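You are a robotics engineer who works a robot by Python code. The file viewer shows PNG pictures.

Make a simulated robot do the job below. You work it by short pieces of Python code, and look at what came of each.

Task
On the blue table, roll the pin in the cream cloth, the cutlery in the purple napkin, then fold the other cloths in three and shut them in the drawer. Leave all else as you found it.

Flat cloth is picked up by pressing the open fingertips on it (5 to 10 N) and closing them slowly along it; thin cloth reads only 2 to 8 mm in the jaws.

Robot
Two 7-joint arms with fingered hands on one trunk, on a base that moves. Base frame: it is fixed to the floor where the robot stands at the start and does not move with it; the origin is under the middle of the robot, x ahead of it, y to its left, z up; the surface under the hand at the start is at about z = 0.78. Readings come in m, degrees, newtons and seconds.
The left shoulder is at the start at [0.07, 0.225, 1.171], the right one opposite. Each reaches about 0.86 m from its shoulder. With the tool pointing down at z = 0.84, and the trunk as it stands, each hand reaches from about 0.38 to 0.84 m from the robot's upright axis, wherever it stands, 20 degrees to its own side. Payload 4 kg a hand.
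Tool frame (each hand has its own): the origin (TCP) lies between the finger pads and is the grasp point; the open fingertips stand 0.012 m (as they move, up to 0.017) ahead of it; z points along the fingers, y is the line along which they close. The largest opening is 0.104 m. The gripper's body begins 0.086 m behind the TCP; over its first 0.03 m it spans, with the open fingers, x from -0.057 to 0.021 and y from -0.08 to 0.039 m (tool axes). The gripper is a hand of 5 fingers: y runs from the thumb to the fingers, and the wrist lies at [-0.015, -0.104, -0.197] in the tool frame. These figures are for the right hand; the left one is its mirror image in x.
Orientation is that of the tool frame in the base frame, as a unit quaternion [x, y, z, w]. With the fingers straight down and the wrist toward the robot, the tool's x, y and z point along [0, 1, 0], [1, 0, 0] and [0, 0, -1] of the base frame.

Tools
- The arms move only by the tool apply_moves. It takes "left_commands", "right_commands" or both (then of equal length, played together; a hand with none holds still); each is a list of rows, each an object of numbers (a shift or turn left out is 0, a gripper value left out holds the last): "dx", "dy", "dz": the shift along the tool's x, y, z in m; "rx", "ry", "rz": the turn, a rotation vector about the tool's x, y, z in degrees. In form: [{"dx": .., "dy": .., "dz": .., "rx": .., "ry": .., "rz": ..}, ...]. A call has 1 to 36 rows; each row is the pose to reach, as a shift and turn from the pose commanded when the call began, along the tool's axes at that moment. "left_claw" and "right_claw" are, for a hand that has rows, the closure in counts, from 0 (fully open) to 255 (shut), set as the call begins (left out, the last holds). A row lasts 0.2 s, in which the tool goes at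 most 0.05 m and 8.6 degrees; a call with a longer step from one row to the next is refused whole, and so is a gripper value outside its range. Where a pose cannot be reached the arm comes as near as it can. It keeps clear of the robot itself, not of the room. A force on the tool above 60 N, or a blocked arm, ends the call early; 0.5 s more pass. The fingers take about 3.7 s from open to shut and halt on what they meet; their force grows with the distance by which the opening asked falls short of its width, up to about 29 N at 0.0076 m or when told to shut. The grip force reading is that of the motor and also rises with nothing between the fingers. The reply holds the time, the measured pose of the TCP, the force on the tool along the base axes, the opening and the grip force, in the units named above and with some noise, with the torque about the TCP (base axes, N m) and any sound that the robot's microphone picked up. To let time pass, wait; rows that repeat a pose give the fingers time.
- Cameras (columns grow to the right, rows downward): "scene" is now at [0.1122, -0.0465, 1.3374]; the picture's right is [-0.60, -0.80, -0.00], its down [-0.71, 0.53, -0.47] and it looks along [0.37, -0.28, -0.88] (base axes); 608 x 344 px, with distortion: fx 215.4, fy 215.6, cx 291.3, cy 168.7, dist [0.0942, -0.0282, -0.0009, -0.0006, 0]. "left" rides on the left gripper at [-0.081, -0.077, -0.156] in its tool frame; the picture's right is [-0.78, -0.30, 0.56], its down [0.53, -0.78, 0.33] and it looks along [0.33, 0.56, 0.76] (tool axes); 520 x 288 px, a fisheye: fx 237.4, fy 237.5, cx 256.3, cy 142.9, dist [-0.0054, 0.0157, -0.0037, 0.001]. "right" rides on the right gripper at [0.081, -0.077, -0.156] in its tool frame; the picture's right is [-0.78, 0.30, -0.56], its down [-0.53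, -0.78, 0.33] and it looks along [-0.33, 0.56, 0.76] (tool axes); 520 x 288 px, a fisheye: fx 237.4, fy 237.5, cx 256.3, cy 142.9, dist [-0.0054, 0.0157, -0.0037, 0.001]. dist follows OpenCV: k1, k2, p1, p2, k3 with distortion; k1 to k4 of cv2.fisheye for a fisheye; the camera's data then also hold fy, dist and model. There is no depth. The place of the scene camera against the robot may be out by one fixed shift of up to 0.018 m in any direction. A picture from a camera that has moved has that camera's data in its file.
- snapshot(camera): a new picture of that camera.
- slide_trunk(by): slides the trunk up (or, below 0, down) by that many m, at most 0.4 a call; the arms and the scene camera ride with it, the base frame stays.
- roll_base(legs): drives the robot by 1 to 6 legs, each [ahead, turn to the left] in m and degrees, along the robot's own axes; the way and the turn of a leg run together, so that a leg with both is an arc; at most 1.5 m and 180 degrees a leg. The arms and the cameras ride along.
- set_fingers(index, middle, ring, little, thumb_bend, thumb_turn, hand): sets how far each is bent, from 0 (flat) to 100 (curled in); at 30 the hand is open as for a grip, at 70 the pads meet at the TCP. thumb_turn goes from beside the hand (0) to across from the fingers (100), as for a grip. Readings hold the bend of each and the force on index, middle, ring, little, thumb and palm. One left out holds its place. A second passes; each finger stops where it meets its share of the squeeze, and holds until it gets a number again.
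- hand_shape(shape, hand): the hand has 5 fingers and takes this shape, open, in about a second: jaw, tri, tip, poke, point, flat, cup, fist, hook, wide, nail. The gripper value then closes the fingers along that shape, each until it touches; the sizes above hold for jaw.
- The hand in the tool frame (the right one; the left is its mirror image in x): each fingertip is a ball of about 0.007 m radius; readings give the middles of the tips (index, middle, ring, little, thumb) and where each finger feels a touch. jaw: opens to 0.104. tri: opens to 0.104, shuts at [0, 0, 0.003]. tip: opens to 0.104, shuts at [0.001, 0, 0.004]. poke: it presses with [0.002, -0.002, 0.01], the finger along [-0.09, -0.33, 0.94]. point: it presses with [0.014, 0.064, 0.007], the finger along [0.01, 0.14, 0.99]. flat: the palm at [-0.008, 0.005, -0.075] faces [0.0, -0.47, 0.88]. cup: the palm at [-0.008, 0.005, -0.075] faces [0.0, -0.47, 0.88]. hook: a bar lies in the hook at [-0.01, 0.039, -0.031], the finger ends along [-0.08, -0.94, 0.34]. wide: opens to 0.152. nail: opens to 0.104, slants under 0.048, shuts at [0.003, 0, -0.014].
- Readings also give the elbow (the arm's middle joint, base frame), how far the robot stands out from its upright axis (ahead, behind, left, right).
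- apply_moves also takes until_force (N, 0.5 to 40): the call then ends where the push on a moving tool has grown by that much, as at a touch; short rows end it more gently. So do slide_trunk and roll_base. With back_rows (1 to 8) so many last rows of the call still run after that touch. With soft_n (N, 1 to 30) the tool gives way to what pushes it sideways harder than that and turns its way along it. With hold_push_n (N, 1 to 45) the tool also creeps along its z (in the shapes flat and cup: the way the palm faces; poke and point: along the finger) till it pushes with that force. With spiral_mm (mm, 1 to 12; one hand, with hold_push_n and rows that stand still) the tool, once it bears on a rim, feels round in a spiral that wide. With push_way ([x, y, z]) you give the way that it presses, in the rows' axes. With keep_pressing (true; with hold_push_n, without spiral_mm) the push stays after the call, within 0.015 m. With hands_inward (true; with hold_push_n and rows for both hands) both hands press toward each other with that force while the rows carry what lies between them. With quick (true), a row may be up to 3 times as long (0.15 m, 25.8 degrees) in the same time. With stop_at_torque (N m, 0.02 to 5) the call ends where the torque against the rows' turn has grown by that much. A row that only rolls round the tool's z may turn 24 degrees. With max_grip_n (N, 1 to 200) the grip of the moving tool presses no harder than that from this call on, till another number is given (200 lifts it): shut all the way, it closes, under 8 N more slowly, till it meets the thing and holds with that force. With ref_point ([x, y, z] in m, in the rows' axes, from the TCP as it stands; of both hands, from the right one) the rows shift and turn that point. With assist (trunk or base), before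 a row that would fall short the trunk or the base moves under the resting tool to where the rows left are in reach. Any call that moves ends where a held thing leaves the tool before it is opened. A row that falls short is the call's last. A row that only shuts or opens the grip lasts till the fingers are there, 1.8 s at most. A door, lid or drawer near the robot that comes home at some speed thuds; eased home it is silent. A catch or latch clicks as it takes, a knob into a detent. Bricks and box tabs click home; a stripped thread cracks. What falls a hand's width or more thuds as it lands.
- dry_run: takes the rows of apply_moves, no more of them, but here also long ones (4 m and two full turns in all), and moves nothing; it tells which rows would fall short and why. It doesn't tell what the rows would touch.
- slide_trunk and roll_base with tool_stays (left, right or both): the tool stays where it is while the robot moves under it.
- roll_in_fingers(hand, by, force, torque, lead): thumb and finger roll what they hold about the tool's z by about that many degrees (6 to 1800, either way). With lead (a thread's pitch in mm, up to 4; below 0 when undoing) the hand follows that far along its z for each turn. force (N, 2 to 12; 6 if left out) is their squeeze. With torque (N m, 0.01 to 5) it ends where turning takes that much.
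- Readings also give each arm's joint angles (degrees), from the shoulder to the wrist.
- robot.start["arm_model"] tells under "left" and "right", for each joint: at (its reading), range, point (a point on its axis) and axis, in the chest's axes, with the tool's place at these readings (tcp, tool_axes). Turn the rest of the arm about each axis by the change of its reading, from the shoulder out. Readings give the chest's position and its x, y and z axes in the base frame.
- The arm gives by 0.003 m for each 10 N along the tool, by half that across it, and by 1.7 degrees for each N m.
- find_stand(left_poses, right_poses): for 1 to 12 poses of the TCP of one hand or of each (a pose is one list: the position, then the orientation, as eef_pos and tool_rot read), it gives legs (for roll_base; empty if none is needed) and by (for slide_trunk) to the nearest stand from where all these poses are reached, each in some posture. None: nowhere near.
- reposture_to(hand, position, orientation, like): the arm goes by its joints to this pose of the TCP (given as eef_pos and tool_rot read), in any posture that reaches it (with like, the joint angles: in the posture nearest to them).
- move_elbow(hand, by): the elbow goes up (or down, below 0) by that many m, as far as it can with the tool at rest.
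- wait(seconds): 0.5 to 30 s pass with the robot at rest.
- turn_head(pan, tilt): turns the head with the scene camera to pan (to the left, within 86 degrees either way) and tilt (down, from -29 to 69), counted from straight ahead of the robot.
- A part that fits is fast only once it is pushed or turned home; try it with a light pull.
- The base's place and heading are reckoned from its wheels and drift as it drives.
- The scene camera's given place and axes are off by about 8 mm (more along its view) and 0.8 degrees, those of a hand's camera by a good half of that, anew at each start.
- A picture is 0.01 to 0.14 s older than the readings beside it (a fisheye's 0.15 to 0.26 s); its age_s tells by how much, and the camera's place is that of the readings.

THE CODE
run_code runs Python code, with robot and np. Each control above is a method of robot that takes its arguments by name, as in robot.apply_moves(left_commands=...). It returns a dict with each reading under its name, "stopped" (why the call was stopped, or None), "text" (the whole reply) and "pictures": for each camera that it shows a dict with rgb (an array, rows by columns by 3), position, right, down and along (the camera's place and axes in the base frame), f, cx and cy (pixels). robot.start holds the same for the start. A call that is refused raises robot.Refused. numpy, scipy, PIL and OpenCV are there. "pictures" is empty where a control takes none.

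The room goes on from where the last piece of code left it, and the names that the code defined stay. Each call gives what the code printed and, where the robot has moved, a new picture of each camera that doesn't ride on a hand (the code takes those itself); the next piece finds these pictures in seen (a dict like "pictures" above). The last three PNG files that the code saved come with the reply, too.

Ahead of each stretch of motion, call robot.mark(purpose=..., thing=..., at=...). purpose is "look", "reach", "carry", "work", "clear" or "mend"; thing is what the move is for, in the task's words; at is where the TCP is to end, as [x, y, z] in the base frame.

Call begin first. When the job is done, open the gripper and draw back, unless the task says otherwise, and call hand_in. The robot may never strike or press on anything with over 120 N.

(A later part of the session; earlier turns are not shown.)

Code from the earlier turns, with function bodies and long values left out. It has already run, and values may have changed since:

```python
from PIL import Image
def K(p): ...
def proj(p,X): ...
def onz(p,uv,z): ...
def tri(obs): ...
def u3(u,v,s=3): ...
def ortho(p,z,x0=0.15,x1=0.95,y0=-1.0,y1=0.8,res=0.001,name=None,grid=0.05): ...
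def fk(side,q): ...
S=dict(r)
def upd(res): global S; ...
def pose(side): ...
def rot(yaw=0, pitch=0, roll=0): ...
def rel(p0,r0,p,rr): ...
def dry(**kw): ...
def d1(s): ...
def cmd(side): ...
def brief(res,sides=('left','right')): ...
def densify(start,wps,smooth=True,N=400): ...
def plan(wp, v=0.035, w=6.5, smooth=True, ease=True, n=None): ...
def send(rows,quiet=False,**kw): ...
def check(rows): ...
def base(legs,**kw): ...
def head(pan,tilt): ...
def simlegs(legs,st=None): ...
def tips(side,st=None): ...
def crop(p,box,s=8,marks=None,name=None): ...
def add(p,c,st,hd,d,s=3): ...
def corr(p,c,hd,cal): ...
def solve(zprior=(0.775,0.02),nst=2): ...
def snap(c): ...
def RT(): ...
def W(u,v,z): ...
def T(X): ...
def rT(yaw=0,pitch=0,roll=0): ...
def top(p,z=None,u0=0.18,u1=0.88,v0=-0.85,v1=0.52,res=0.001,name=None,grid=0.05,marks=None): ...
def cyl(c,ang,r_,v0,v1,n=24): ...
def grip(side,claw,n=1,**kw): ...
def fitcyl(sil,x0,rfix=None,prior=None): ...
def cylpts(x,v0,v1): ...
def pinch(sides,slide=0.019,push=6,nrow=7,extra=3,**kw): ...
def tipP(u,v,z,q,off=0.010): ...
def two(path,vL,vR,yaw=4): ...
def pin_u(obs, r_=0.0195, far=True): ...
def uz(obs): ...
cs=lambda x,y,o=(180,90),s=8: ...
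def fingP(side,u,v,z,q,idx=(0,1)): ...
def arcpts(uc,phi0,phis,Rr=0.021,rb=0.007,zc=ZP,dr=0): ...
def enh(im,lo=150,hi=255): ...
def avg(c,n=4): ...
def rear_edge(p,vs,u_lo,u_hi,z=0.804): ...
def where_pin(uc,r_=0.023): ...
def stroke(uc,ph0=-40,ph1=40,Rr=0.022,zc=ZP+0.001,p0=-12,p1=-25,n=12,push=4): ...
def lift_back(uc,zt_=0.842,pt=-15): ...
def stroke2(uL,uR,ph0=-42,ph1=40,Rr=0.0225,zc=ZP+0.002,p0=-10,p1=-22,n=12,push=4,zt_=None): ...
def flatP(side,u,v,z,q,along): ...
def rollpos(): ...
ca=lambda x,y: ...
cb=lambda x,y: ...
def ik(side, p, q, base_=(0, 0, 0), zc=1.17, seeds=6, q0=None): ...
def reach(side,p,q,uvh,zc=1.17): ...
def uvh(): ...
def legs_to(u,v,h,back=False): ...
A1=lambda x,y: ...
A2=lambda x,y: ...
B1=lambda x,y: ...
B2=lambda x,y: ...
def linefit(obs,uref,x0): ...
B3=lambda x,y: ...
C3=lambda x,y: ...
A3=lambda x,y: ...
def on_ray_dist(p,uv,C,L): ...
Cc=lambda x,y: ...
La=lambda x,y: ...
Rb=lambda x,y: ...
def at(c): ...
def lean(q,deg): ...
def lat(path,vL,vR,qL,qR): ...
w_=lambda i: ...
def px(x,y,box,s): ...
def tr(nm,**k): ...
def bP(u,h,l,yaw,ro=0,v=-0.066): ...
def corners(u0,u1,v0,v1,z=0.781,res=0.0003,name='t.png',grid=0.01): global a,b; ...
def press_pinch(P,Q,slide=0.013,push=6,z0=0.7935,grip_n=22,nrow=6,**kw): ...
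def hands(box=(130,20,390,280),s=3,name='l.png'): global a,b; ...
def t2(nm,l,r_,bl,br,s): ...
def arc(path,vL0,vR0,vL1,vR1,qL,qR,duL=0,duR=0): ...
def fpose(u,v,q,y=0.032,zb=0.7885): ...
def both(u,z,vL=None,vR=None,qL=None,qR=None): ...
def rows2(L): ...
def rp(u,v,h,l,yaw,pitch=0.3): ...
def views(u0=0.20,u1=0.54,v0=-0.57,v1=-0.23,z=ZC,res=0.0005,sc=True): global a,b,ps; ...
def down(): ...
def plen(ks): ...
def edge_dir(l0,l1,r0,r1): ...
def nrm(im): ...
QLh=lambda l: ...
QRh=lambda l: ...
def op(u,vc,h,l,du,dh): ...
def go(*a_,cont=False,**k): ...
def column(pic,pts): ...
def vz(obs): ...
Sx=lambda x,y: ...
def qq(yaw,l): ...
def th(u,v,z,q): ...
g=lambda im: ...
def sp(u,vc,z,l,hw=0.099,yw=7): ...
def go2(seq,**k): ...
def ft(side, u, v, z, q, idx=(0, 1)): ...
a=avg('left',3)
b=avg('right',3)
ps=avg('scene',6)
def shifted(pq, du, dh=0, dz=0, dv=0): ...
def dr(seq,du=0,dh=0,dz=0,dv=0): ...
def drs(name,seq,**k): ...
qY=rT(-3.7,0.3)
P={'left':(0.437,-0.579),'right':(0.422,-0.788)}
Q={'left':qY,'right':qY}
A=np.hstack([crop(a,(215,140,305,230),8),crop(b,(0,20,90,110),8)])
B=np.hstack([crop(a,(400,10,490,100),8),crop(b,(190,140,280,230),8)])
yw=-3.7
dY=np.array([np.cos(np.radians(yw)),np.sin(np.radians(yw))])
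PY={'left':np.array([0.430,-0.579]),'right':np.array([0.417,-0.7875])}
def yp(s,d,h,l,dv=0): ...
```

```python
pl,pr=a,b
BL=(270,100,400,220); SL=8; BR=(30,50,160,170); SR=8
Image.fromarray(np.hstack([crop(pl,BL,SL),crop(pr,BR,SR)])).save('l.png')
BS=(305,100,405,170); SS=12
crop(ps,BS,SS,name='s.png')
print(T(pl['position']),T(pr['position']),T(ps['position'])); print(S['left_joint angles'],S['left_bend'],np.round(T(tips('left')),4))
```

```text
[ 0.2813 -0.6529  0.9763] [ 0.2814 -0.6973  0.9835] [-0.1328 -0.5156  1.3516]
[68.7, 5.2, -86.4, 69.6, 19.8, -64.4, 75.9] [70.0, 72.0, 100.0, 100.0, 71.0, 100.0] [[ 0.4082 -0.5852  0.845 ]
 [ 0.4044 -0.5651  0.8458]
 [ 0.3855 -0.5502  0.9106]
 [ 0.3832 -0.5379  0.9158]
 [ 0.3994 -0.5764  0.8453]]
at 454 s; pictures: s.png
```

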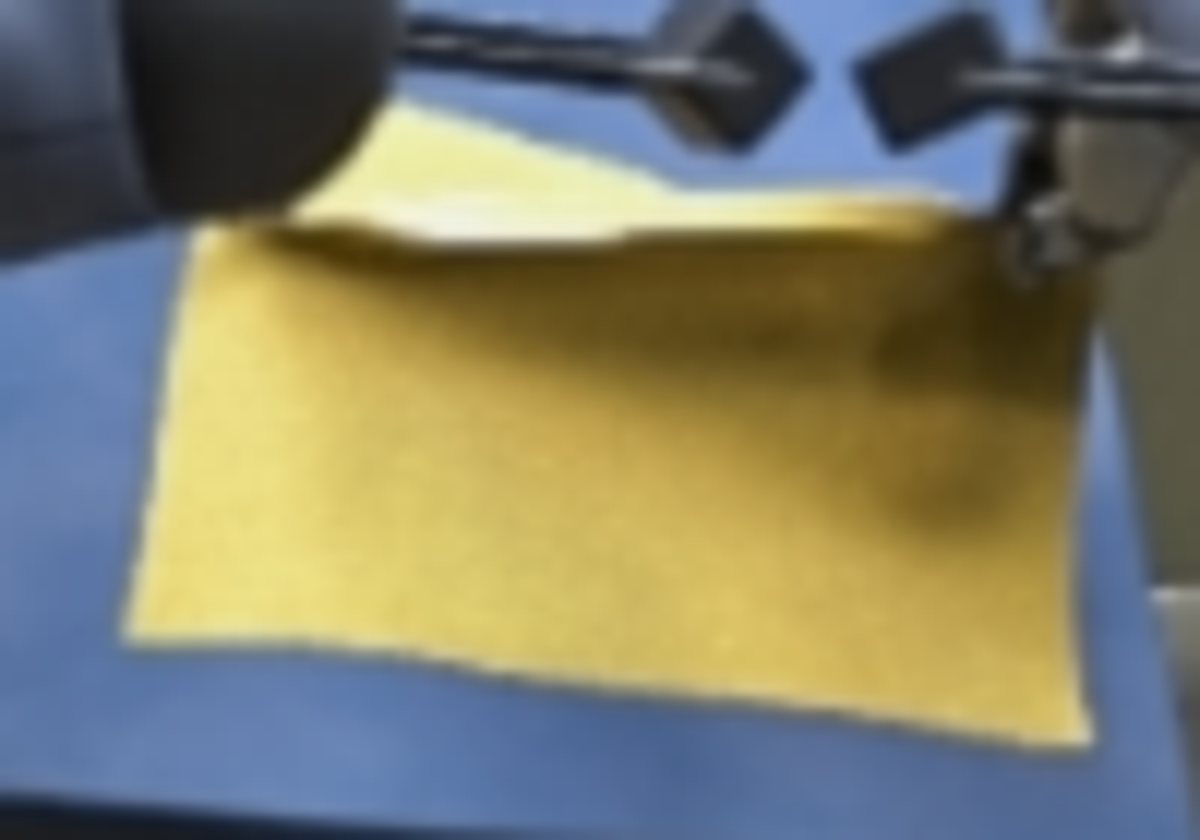

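View /workdir/runs/start0/l.png

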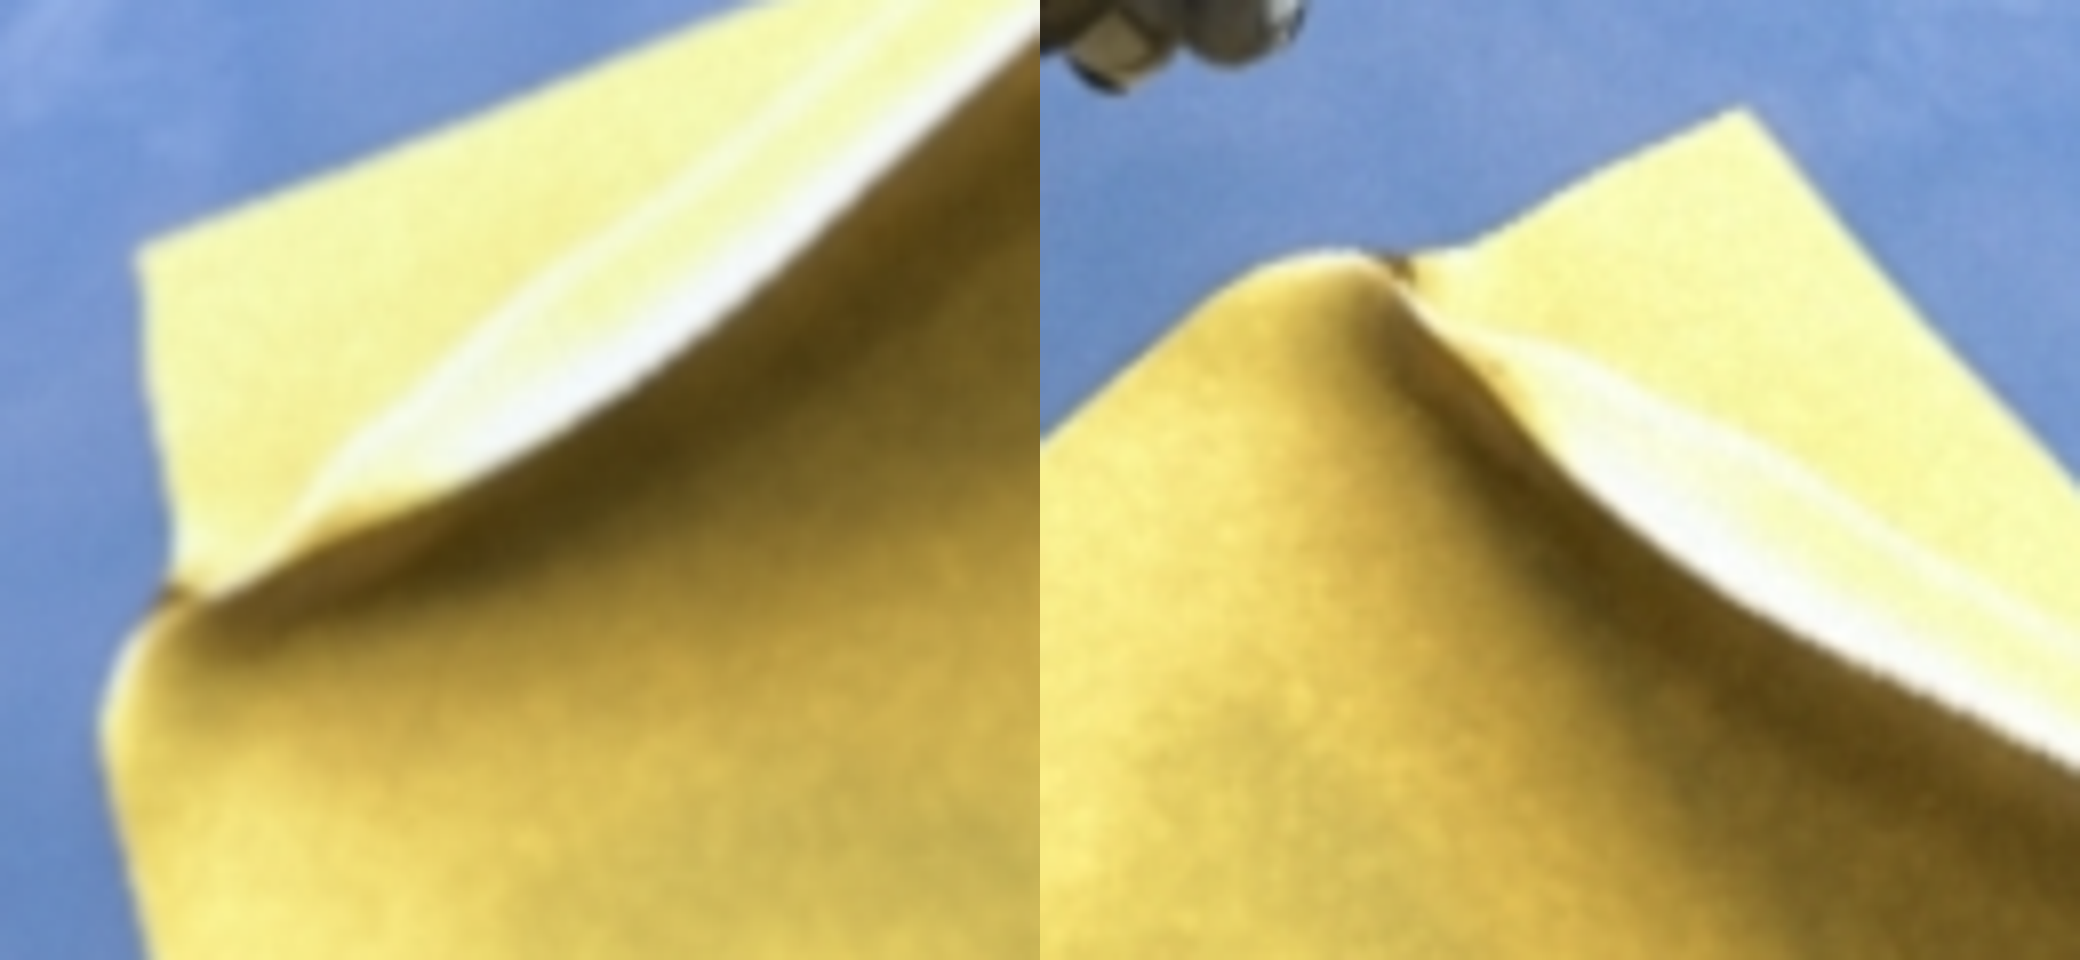

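```python
tr('kink',l=(175,592),r=(1395-1040,265))
tr('far corner',l=(138,252),r=(1745-1040,105))
tr('crest a',l=(440,497),r=(1545-1040,448))
tr('crest a + scene',l=(440,497),r=(1545-1040,448),s=(410,237))
tr('kink + scene',l=(175,592),r=(1395-1040,265),s=(255,230))
# crest line by intersecting the scene camera's crest line with the left camera's
def curve(p,pts,B,s): 
    pts=np.array([px(x,y,B,s) for x,y in pts]); t=np.linspace(0,len(pts)-1,200)
    return np.stack([np.interp(t,np.arange(len(pts)),pts[:,i]) for i in (0,1)],1)
cs=curve(ps,[(255,228),(330,226),(380,230),(420,242),(520,245),(620,238),(760,230),(860,226)],BS,SS)
for q in [(215,600),(320,545),(440,497),(600,410),(750,305),(900,165),(1030,40)]:
    best=min(((tri([(pl,px(*q,BL,SL)),(ps,c)])) for c in cs),key=lambda t:np.sum(t[1]))
    print(q,np.round(T(best[0]),4),np.round(best[1],4))
```

```text
kink [ 0.4357 -0.5945  0.7888] [0.0002 0.0002]
far corner [ 0.5172 -0.6056  0.7693] [0.0002 0.0002]
crest a [ 0.4171 -0.632   0.7985] [0. 0.]
crest a + scene [ 0.4115 -0.634   0.806 ] [0.0011 0.0007 0.0005]
kink + scene [ 0.4374 -0.5933  0.784 ] [0.0019 0.0015 0.0033]
(215, 600) [ 0.4394 -0.596   0.7784] [0. 0.]
(320, 545) [ 0.4203 -0.6168  0.7998] [0. 0.]
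(440, 497) [ 0.4114 -0.6329  0.8059] [0. 0.]
(600, 410) [ 0.4036 -0.6531  0.8126] [0.0001 0.0001]
(750, 305) [ 0.3953 -0.6714  0.8232] [0.0001 0.0001]
(900, 165) [ 0.3953 -0.6917  0.8268] [0.0001 0.0001]
(1030, 40) [ 0.3963 -0.7098  0.8285] [0.0001 0.0001]
at 454 s; pictures: none, as the robot has not moved
```

```python
qL=rT(-12,0.3); PLn=(0.430,-0.610)
robot.mark(purpose='mend',thing='yellow cloth',at=list(map(float,W(*PLn,0.7935))))
r=go(left=[(W(0.424,-0.603,0.838),qL),(W(*PLn,0.822),qL)],n=7,left_claw=172,cont=True)
print(np.round(T(tips('left')),4))
views(0.34,0.54,-0.72,-0.52,res=0.0003)
```

```text
t=455.8 stopped=None
 left pos=[0.518, -0.5363, 0.8182] F=[0.6, 1.3, 0.7] open=0.0344 grip=0.1 ff=[0.0, 0.0, 0.0, 0.1, 0.0, 0.1]
 NOTE: left joints allow a turn about the tool's z of: [30.0, -20.0]
[[ 0.4528 -0.622   0.8144]
 [ 0.4567 -0.6043  0.8141]
 [ 0.4282 -0.5828  0.8729]
 [ 0.4285 -0.5712  0.8803]
 [ 0.406  -0.6035  0.8154]]
at 456 s; pictures: scene, t.png, s.png, l.png
```

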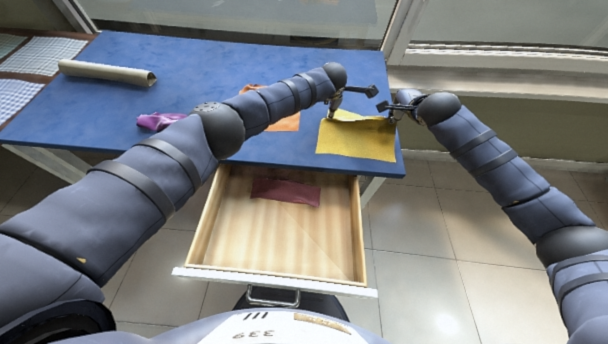

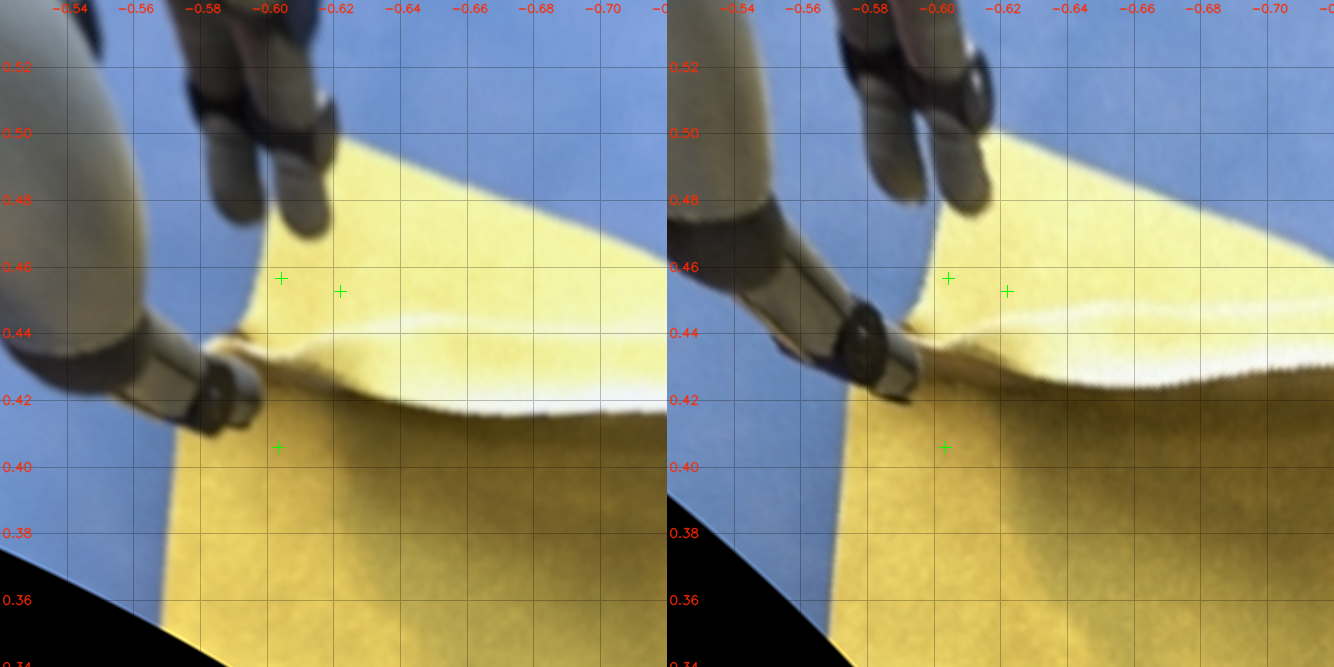

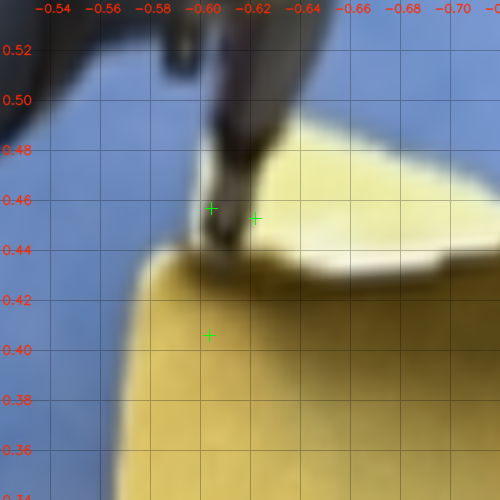

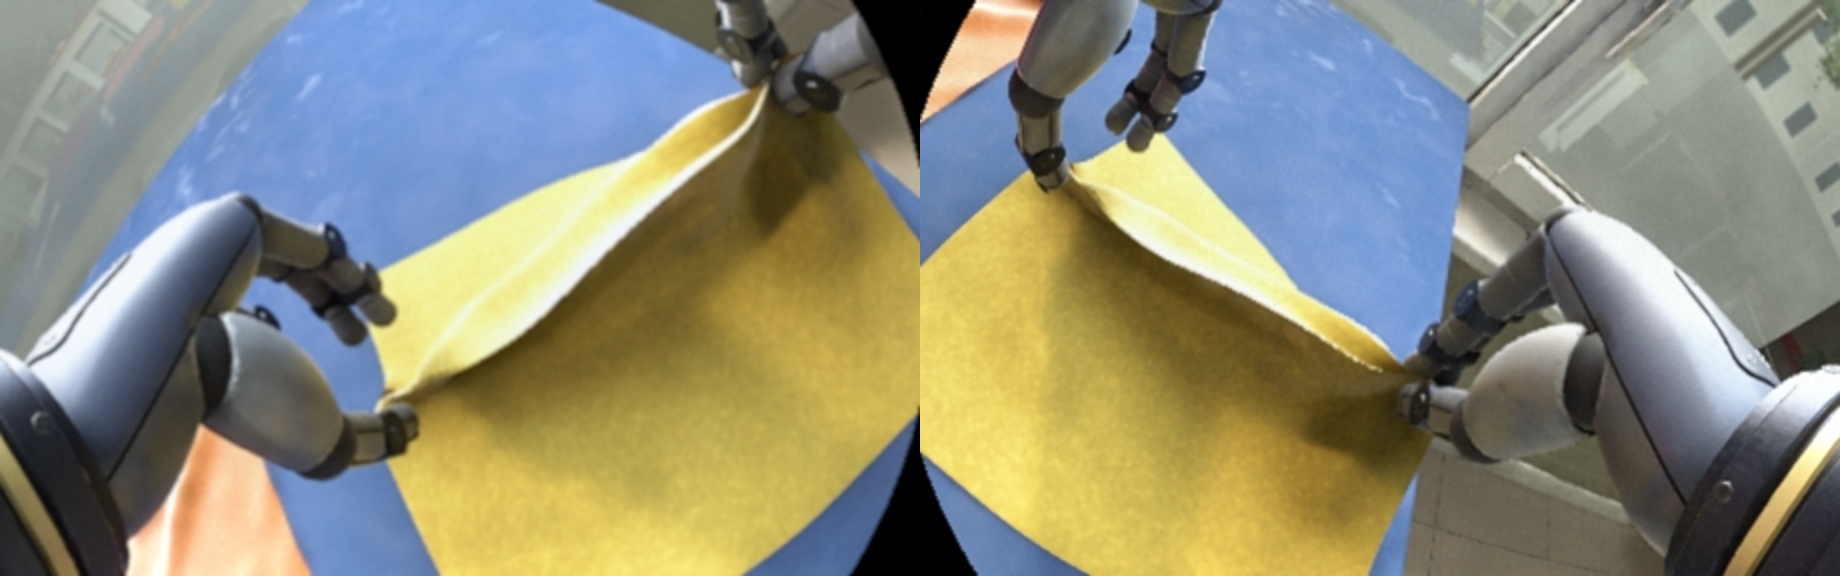

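```python
r=press_pinch({'left':(0.429,-0.612)},{'left':qL},push=6,slide=0.0,nrow=5,grip_n=16)
print(np.round(T(tips('left')),4),S['left_bend'],T(pose('left')[0]))
views(0.24,0.54,-0.86,-0.52,res=0.0004)
A=np.hstack([crop(a,(215,140,305,230),8),crop(b,(30,50,120,140),8)]); Image.fromarray(A).save('s.png')
```

```text
t=458.6 stopped=None
 left pos=[0.5175, -0.5391, 0.7924] F=[-1.1, 1.4, 8.3] open=0.0328 grip=0.0 ff=[0.1, 0.1, 0.1, 0.0, 2.9, 0.0]
 NOTE: left joints allow a turn about the tool's z of: [20.0, -10.0]
t=462.2 stopped=None
 left pos=[0.517, -0.5395, 0.7935] F=[-2.4, 0.7, 5.6] open=0.0000 grip=16.1 ff=[0.0, 0.2, 0.1, 0.1, 0.0, 0.0]
 NOTE: left joints allow a turn about the tool's z of: [20.0, -10.0]
[[ 0.4294 -0.621   0.7888]
 [ 0.4332 -0.605   0.7891]
 [ 0.4303 -0.5859  0.8597]
 [ 0.432  -0.575   0.8649]
 [ 0.4193 -0.6094  0.7899]] [71.0, 71.0, 100.0, 100.0, 70.0, 100.0] [ 0.4294 -0.6115  0.7935]
at 462 s; pictures: scene, t.png, l.png, s.png
```

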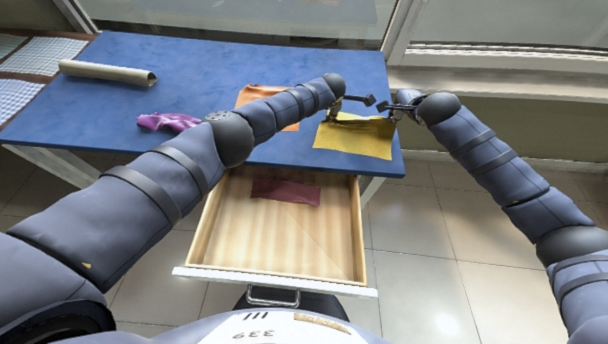

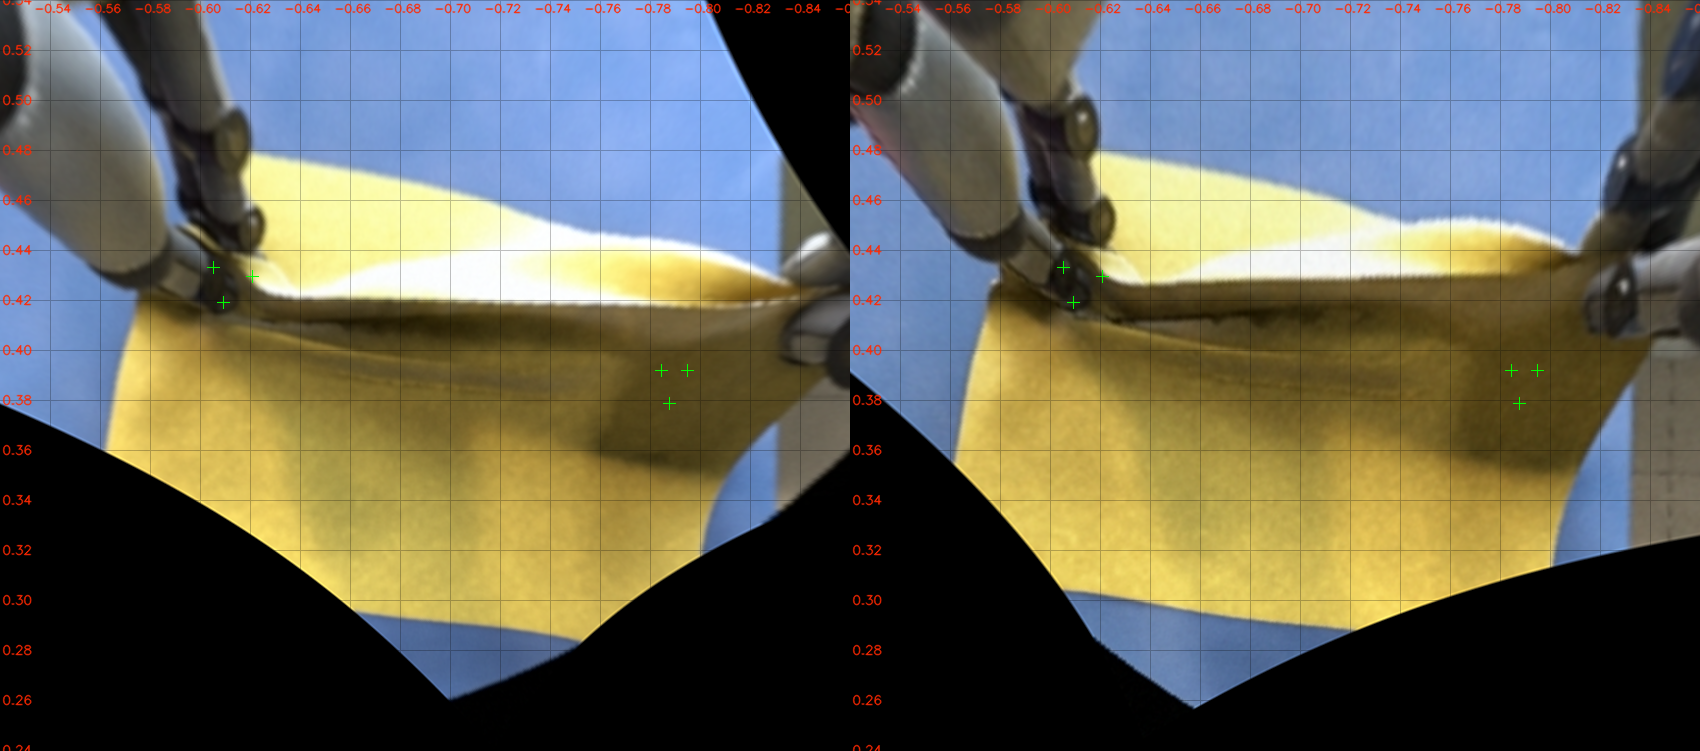

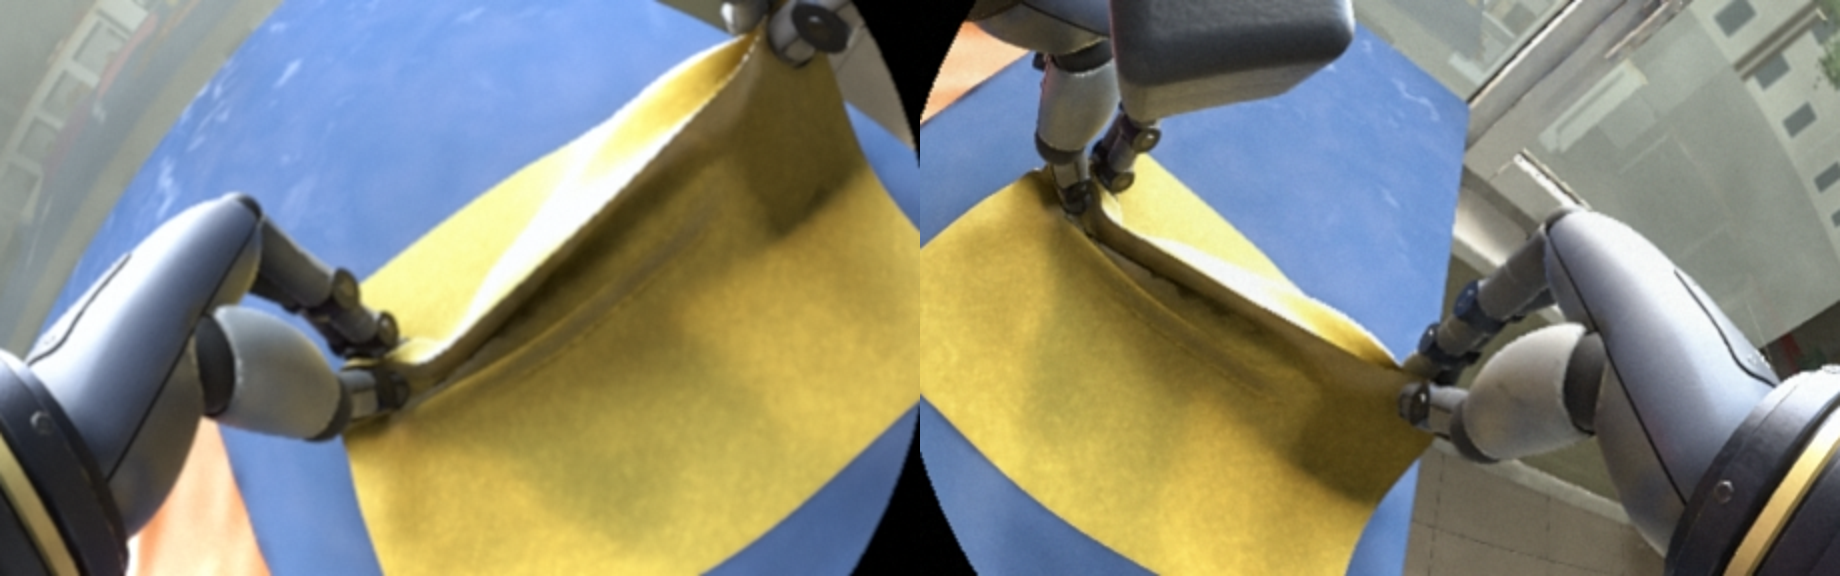

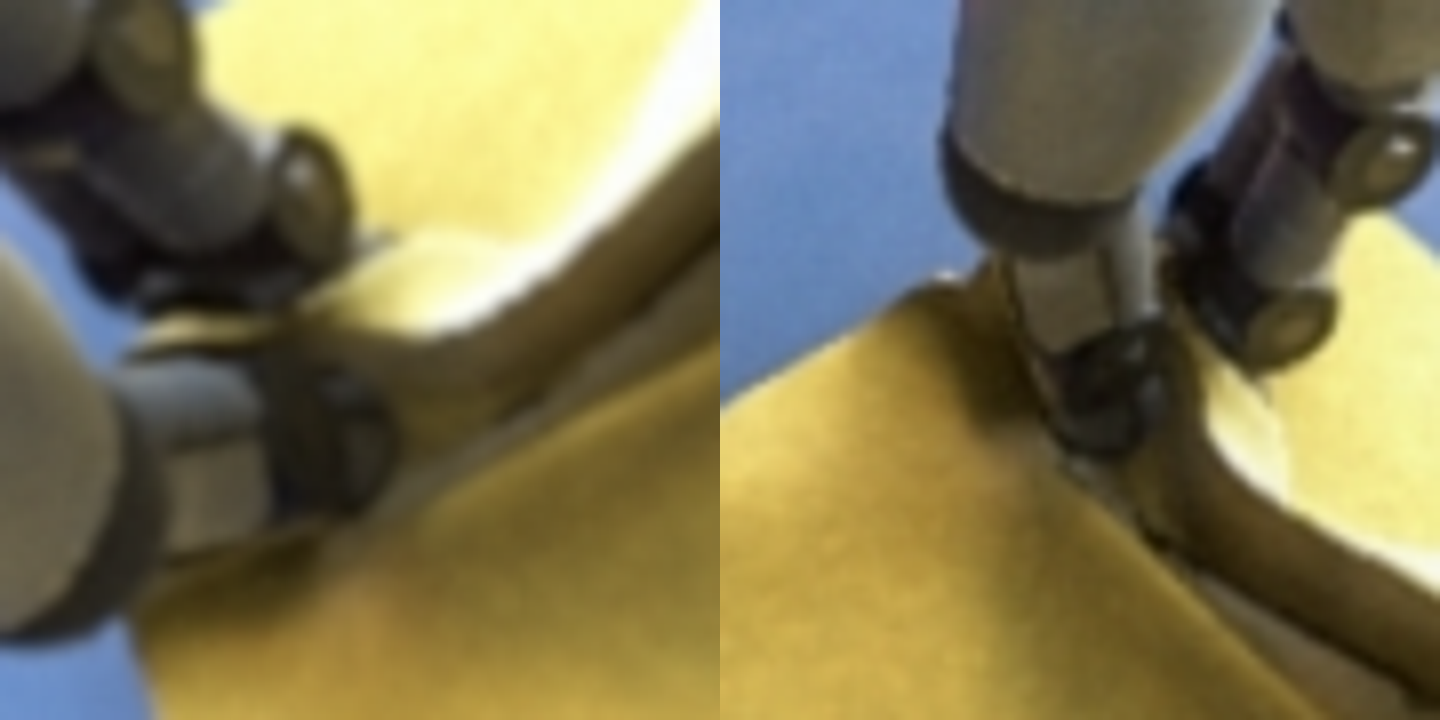

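```python
robot.mark(purpose='work',thing='yellow cloth',at=list(map(float,W(0.37,-0.785,0.85))))
r=go(left=[rp(0.420,-0.606,0.030,-5,-12),rp(0.400,-0.597,0.050,-14,-11)],right=[rp(0.385,-0.787,0.066,-15,-2),rp(0.371,-0.785,0.066,-16,0)],v=0.014,cont=True)
for s in ['left','right']: print(s,np.round(T(pose(s)[0]),4),S[s+'_opening'],S[s+'_grasp_force'])
views(0.22,0.52,-0.86,-0.50,res=0.0004)
```

```text
t=464.4 stopped=None
 left pos=[0.4848, -0.5284, 0.8323] F=[0.8, -1.6, -0.4] open=0.0000 grip=15.8 ff=[0.1, 0.1, 0.0, 0.1, 0.1, 0.0]
 right pos=[0.4849, -0.7208, 0.8487] F=[2.1, -0.3, -0.7] open=0.0000 grip=16.3 ff=[0.0, 0.0, 0.1, 0.0, 0.1, 0.0]
 NOTE: left joints allow a turn about the tool's z of: [40.0, -60.0] | right joints allow a turn about the tool's z of: [180.0, -190.0]
left [ 0.3993 -0.5957  0.8323] 0.0 15.8
right [ 0.3703 -0.7859  0.8487] 0.0 16.3
at 464 s; pictures: scene, t.png, s.png, l.png
```

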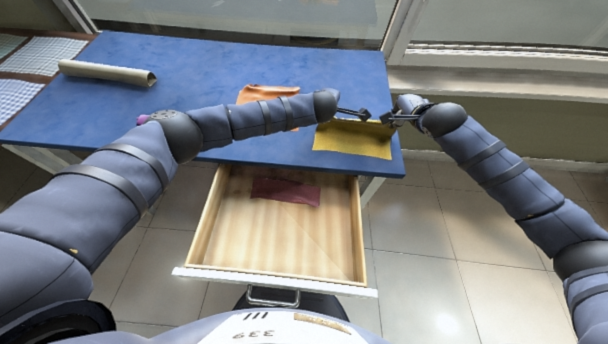

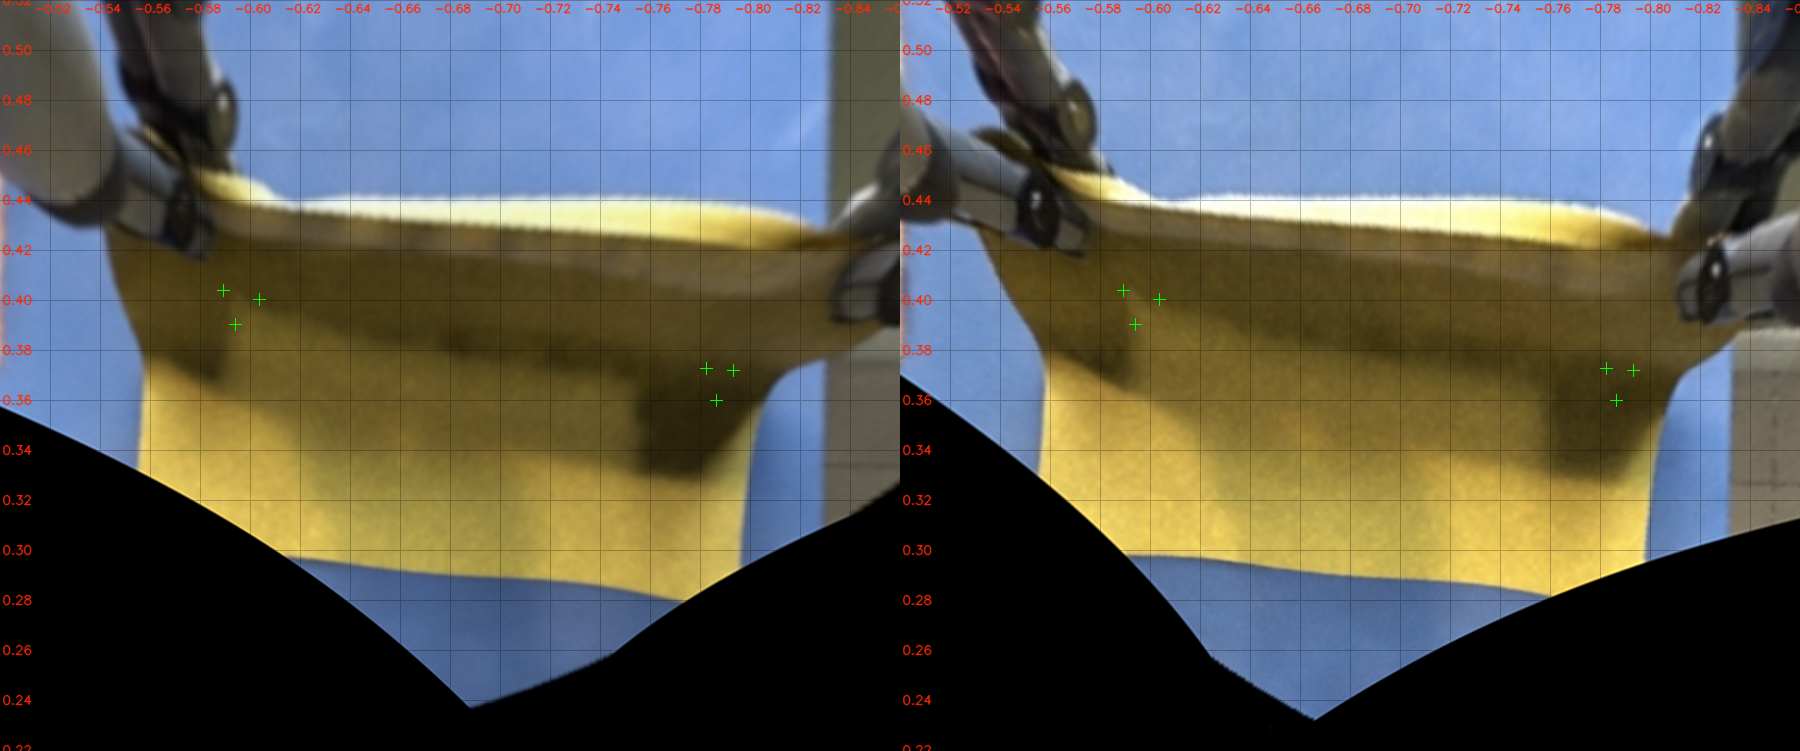

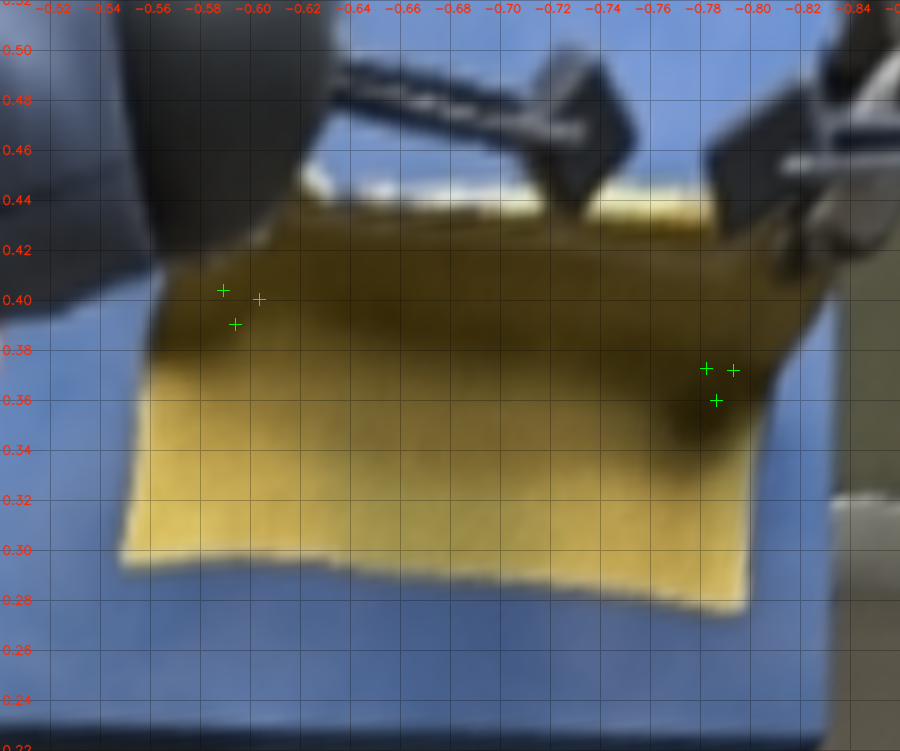

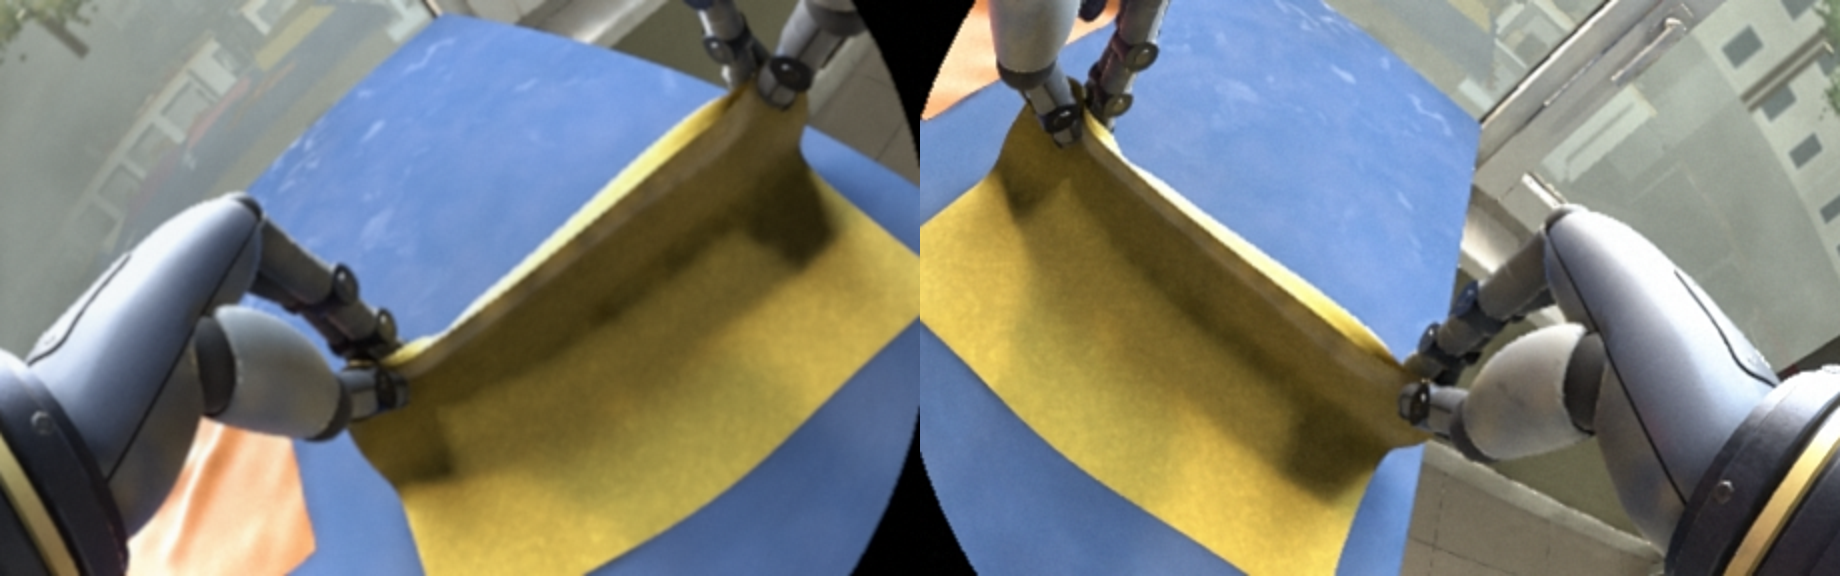

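```python
robot.mark(purpose='work',thing='yellow cloth',at=list(map(float,W(0.311,-0.78,0.80))))
r=go(left=[rp(0.372,-0.594,0.050,-24,-11),rp(0.349,-0.592,0.038,-32,-11),rp(0.337,-0.591,0.019,-36,-11)],
     right=[rp(0.344,-0.783,0.064,-25,1),rp(0.320,-0.781,0.046,-32,2),rp(0.312,-0.780,0.019,-36,2)],v=0.014,cont=True)
for s in ['left','right']: print(s,np.round(T(pose(s)[0]),4),S[s+'_opening'],S[s+'_grasp_force'],np.round(T(tips(s))[4],4))
views(0.20,0.46,-0.86,-0.50,res=0.0004)
```

```text
t=466.4 stopped=None
 left pos=[0.42, -0.5313, 0.8008] F=[0.4, 0.6, 2.0] open=0.0000 grip=15.9 ff=[0.0, 0.1, 0.0, 0.0, 0.0, 0.0]
 right pos=[0.4245, -0.7251, 0.8009] F=[0.5, 1.3, -0.7] open=0.0000 grip=16.1 ff=[0.0, 0.0, 0.0, 0.0, 0.0, 0.0]
 NOTE: left joints allow a turn about the tool's z of: [180.0, -70.0] | right joints allow a turn about the tool's z of: [110.0, -300.0]
left [ 0.3348 -0.5887  0.8008] 0.0 15.9 [ 0.3286 -0.5875  0.7919]
right [ 0.3099 -0.781   0.8009] 0.0 16.1 [ 0.3027 -0.7817  0.7906]
at 467 s; pictures: scene, t.png, s.png, l.png
```

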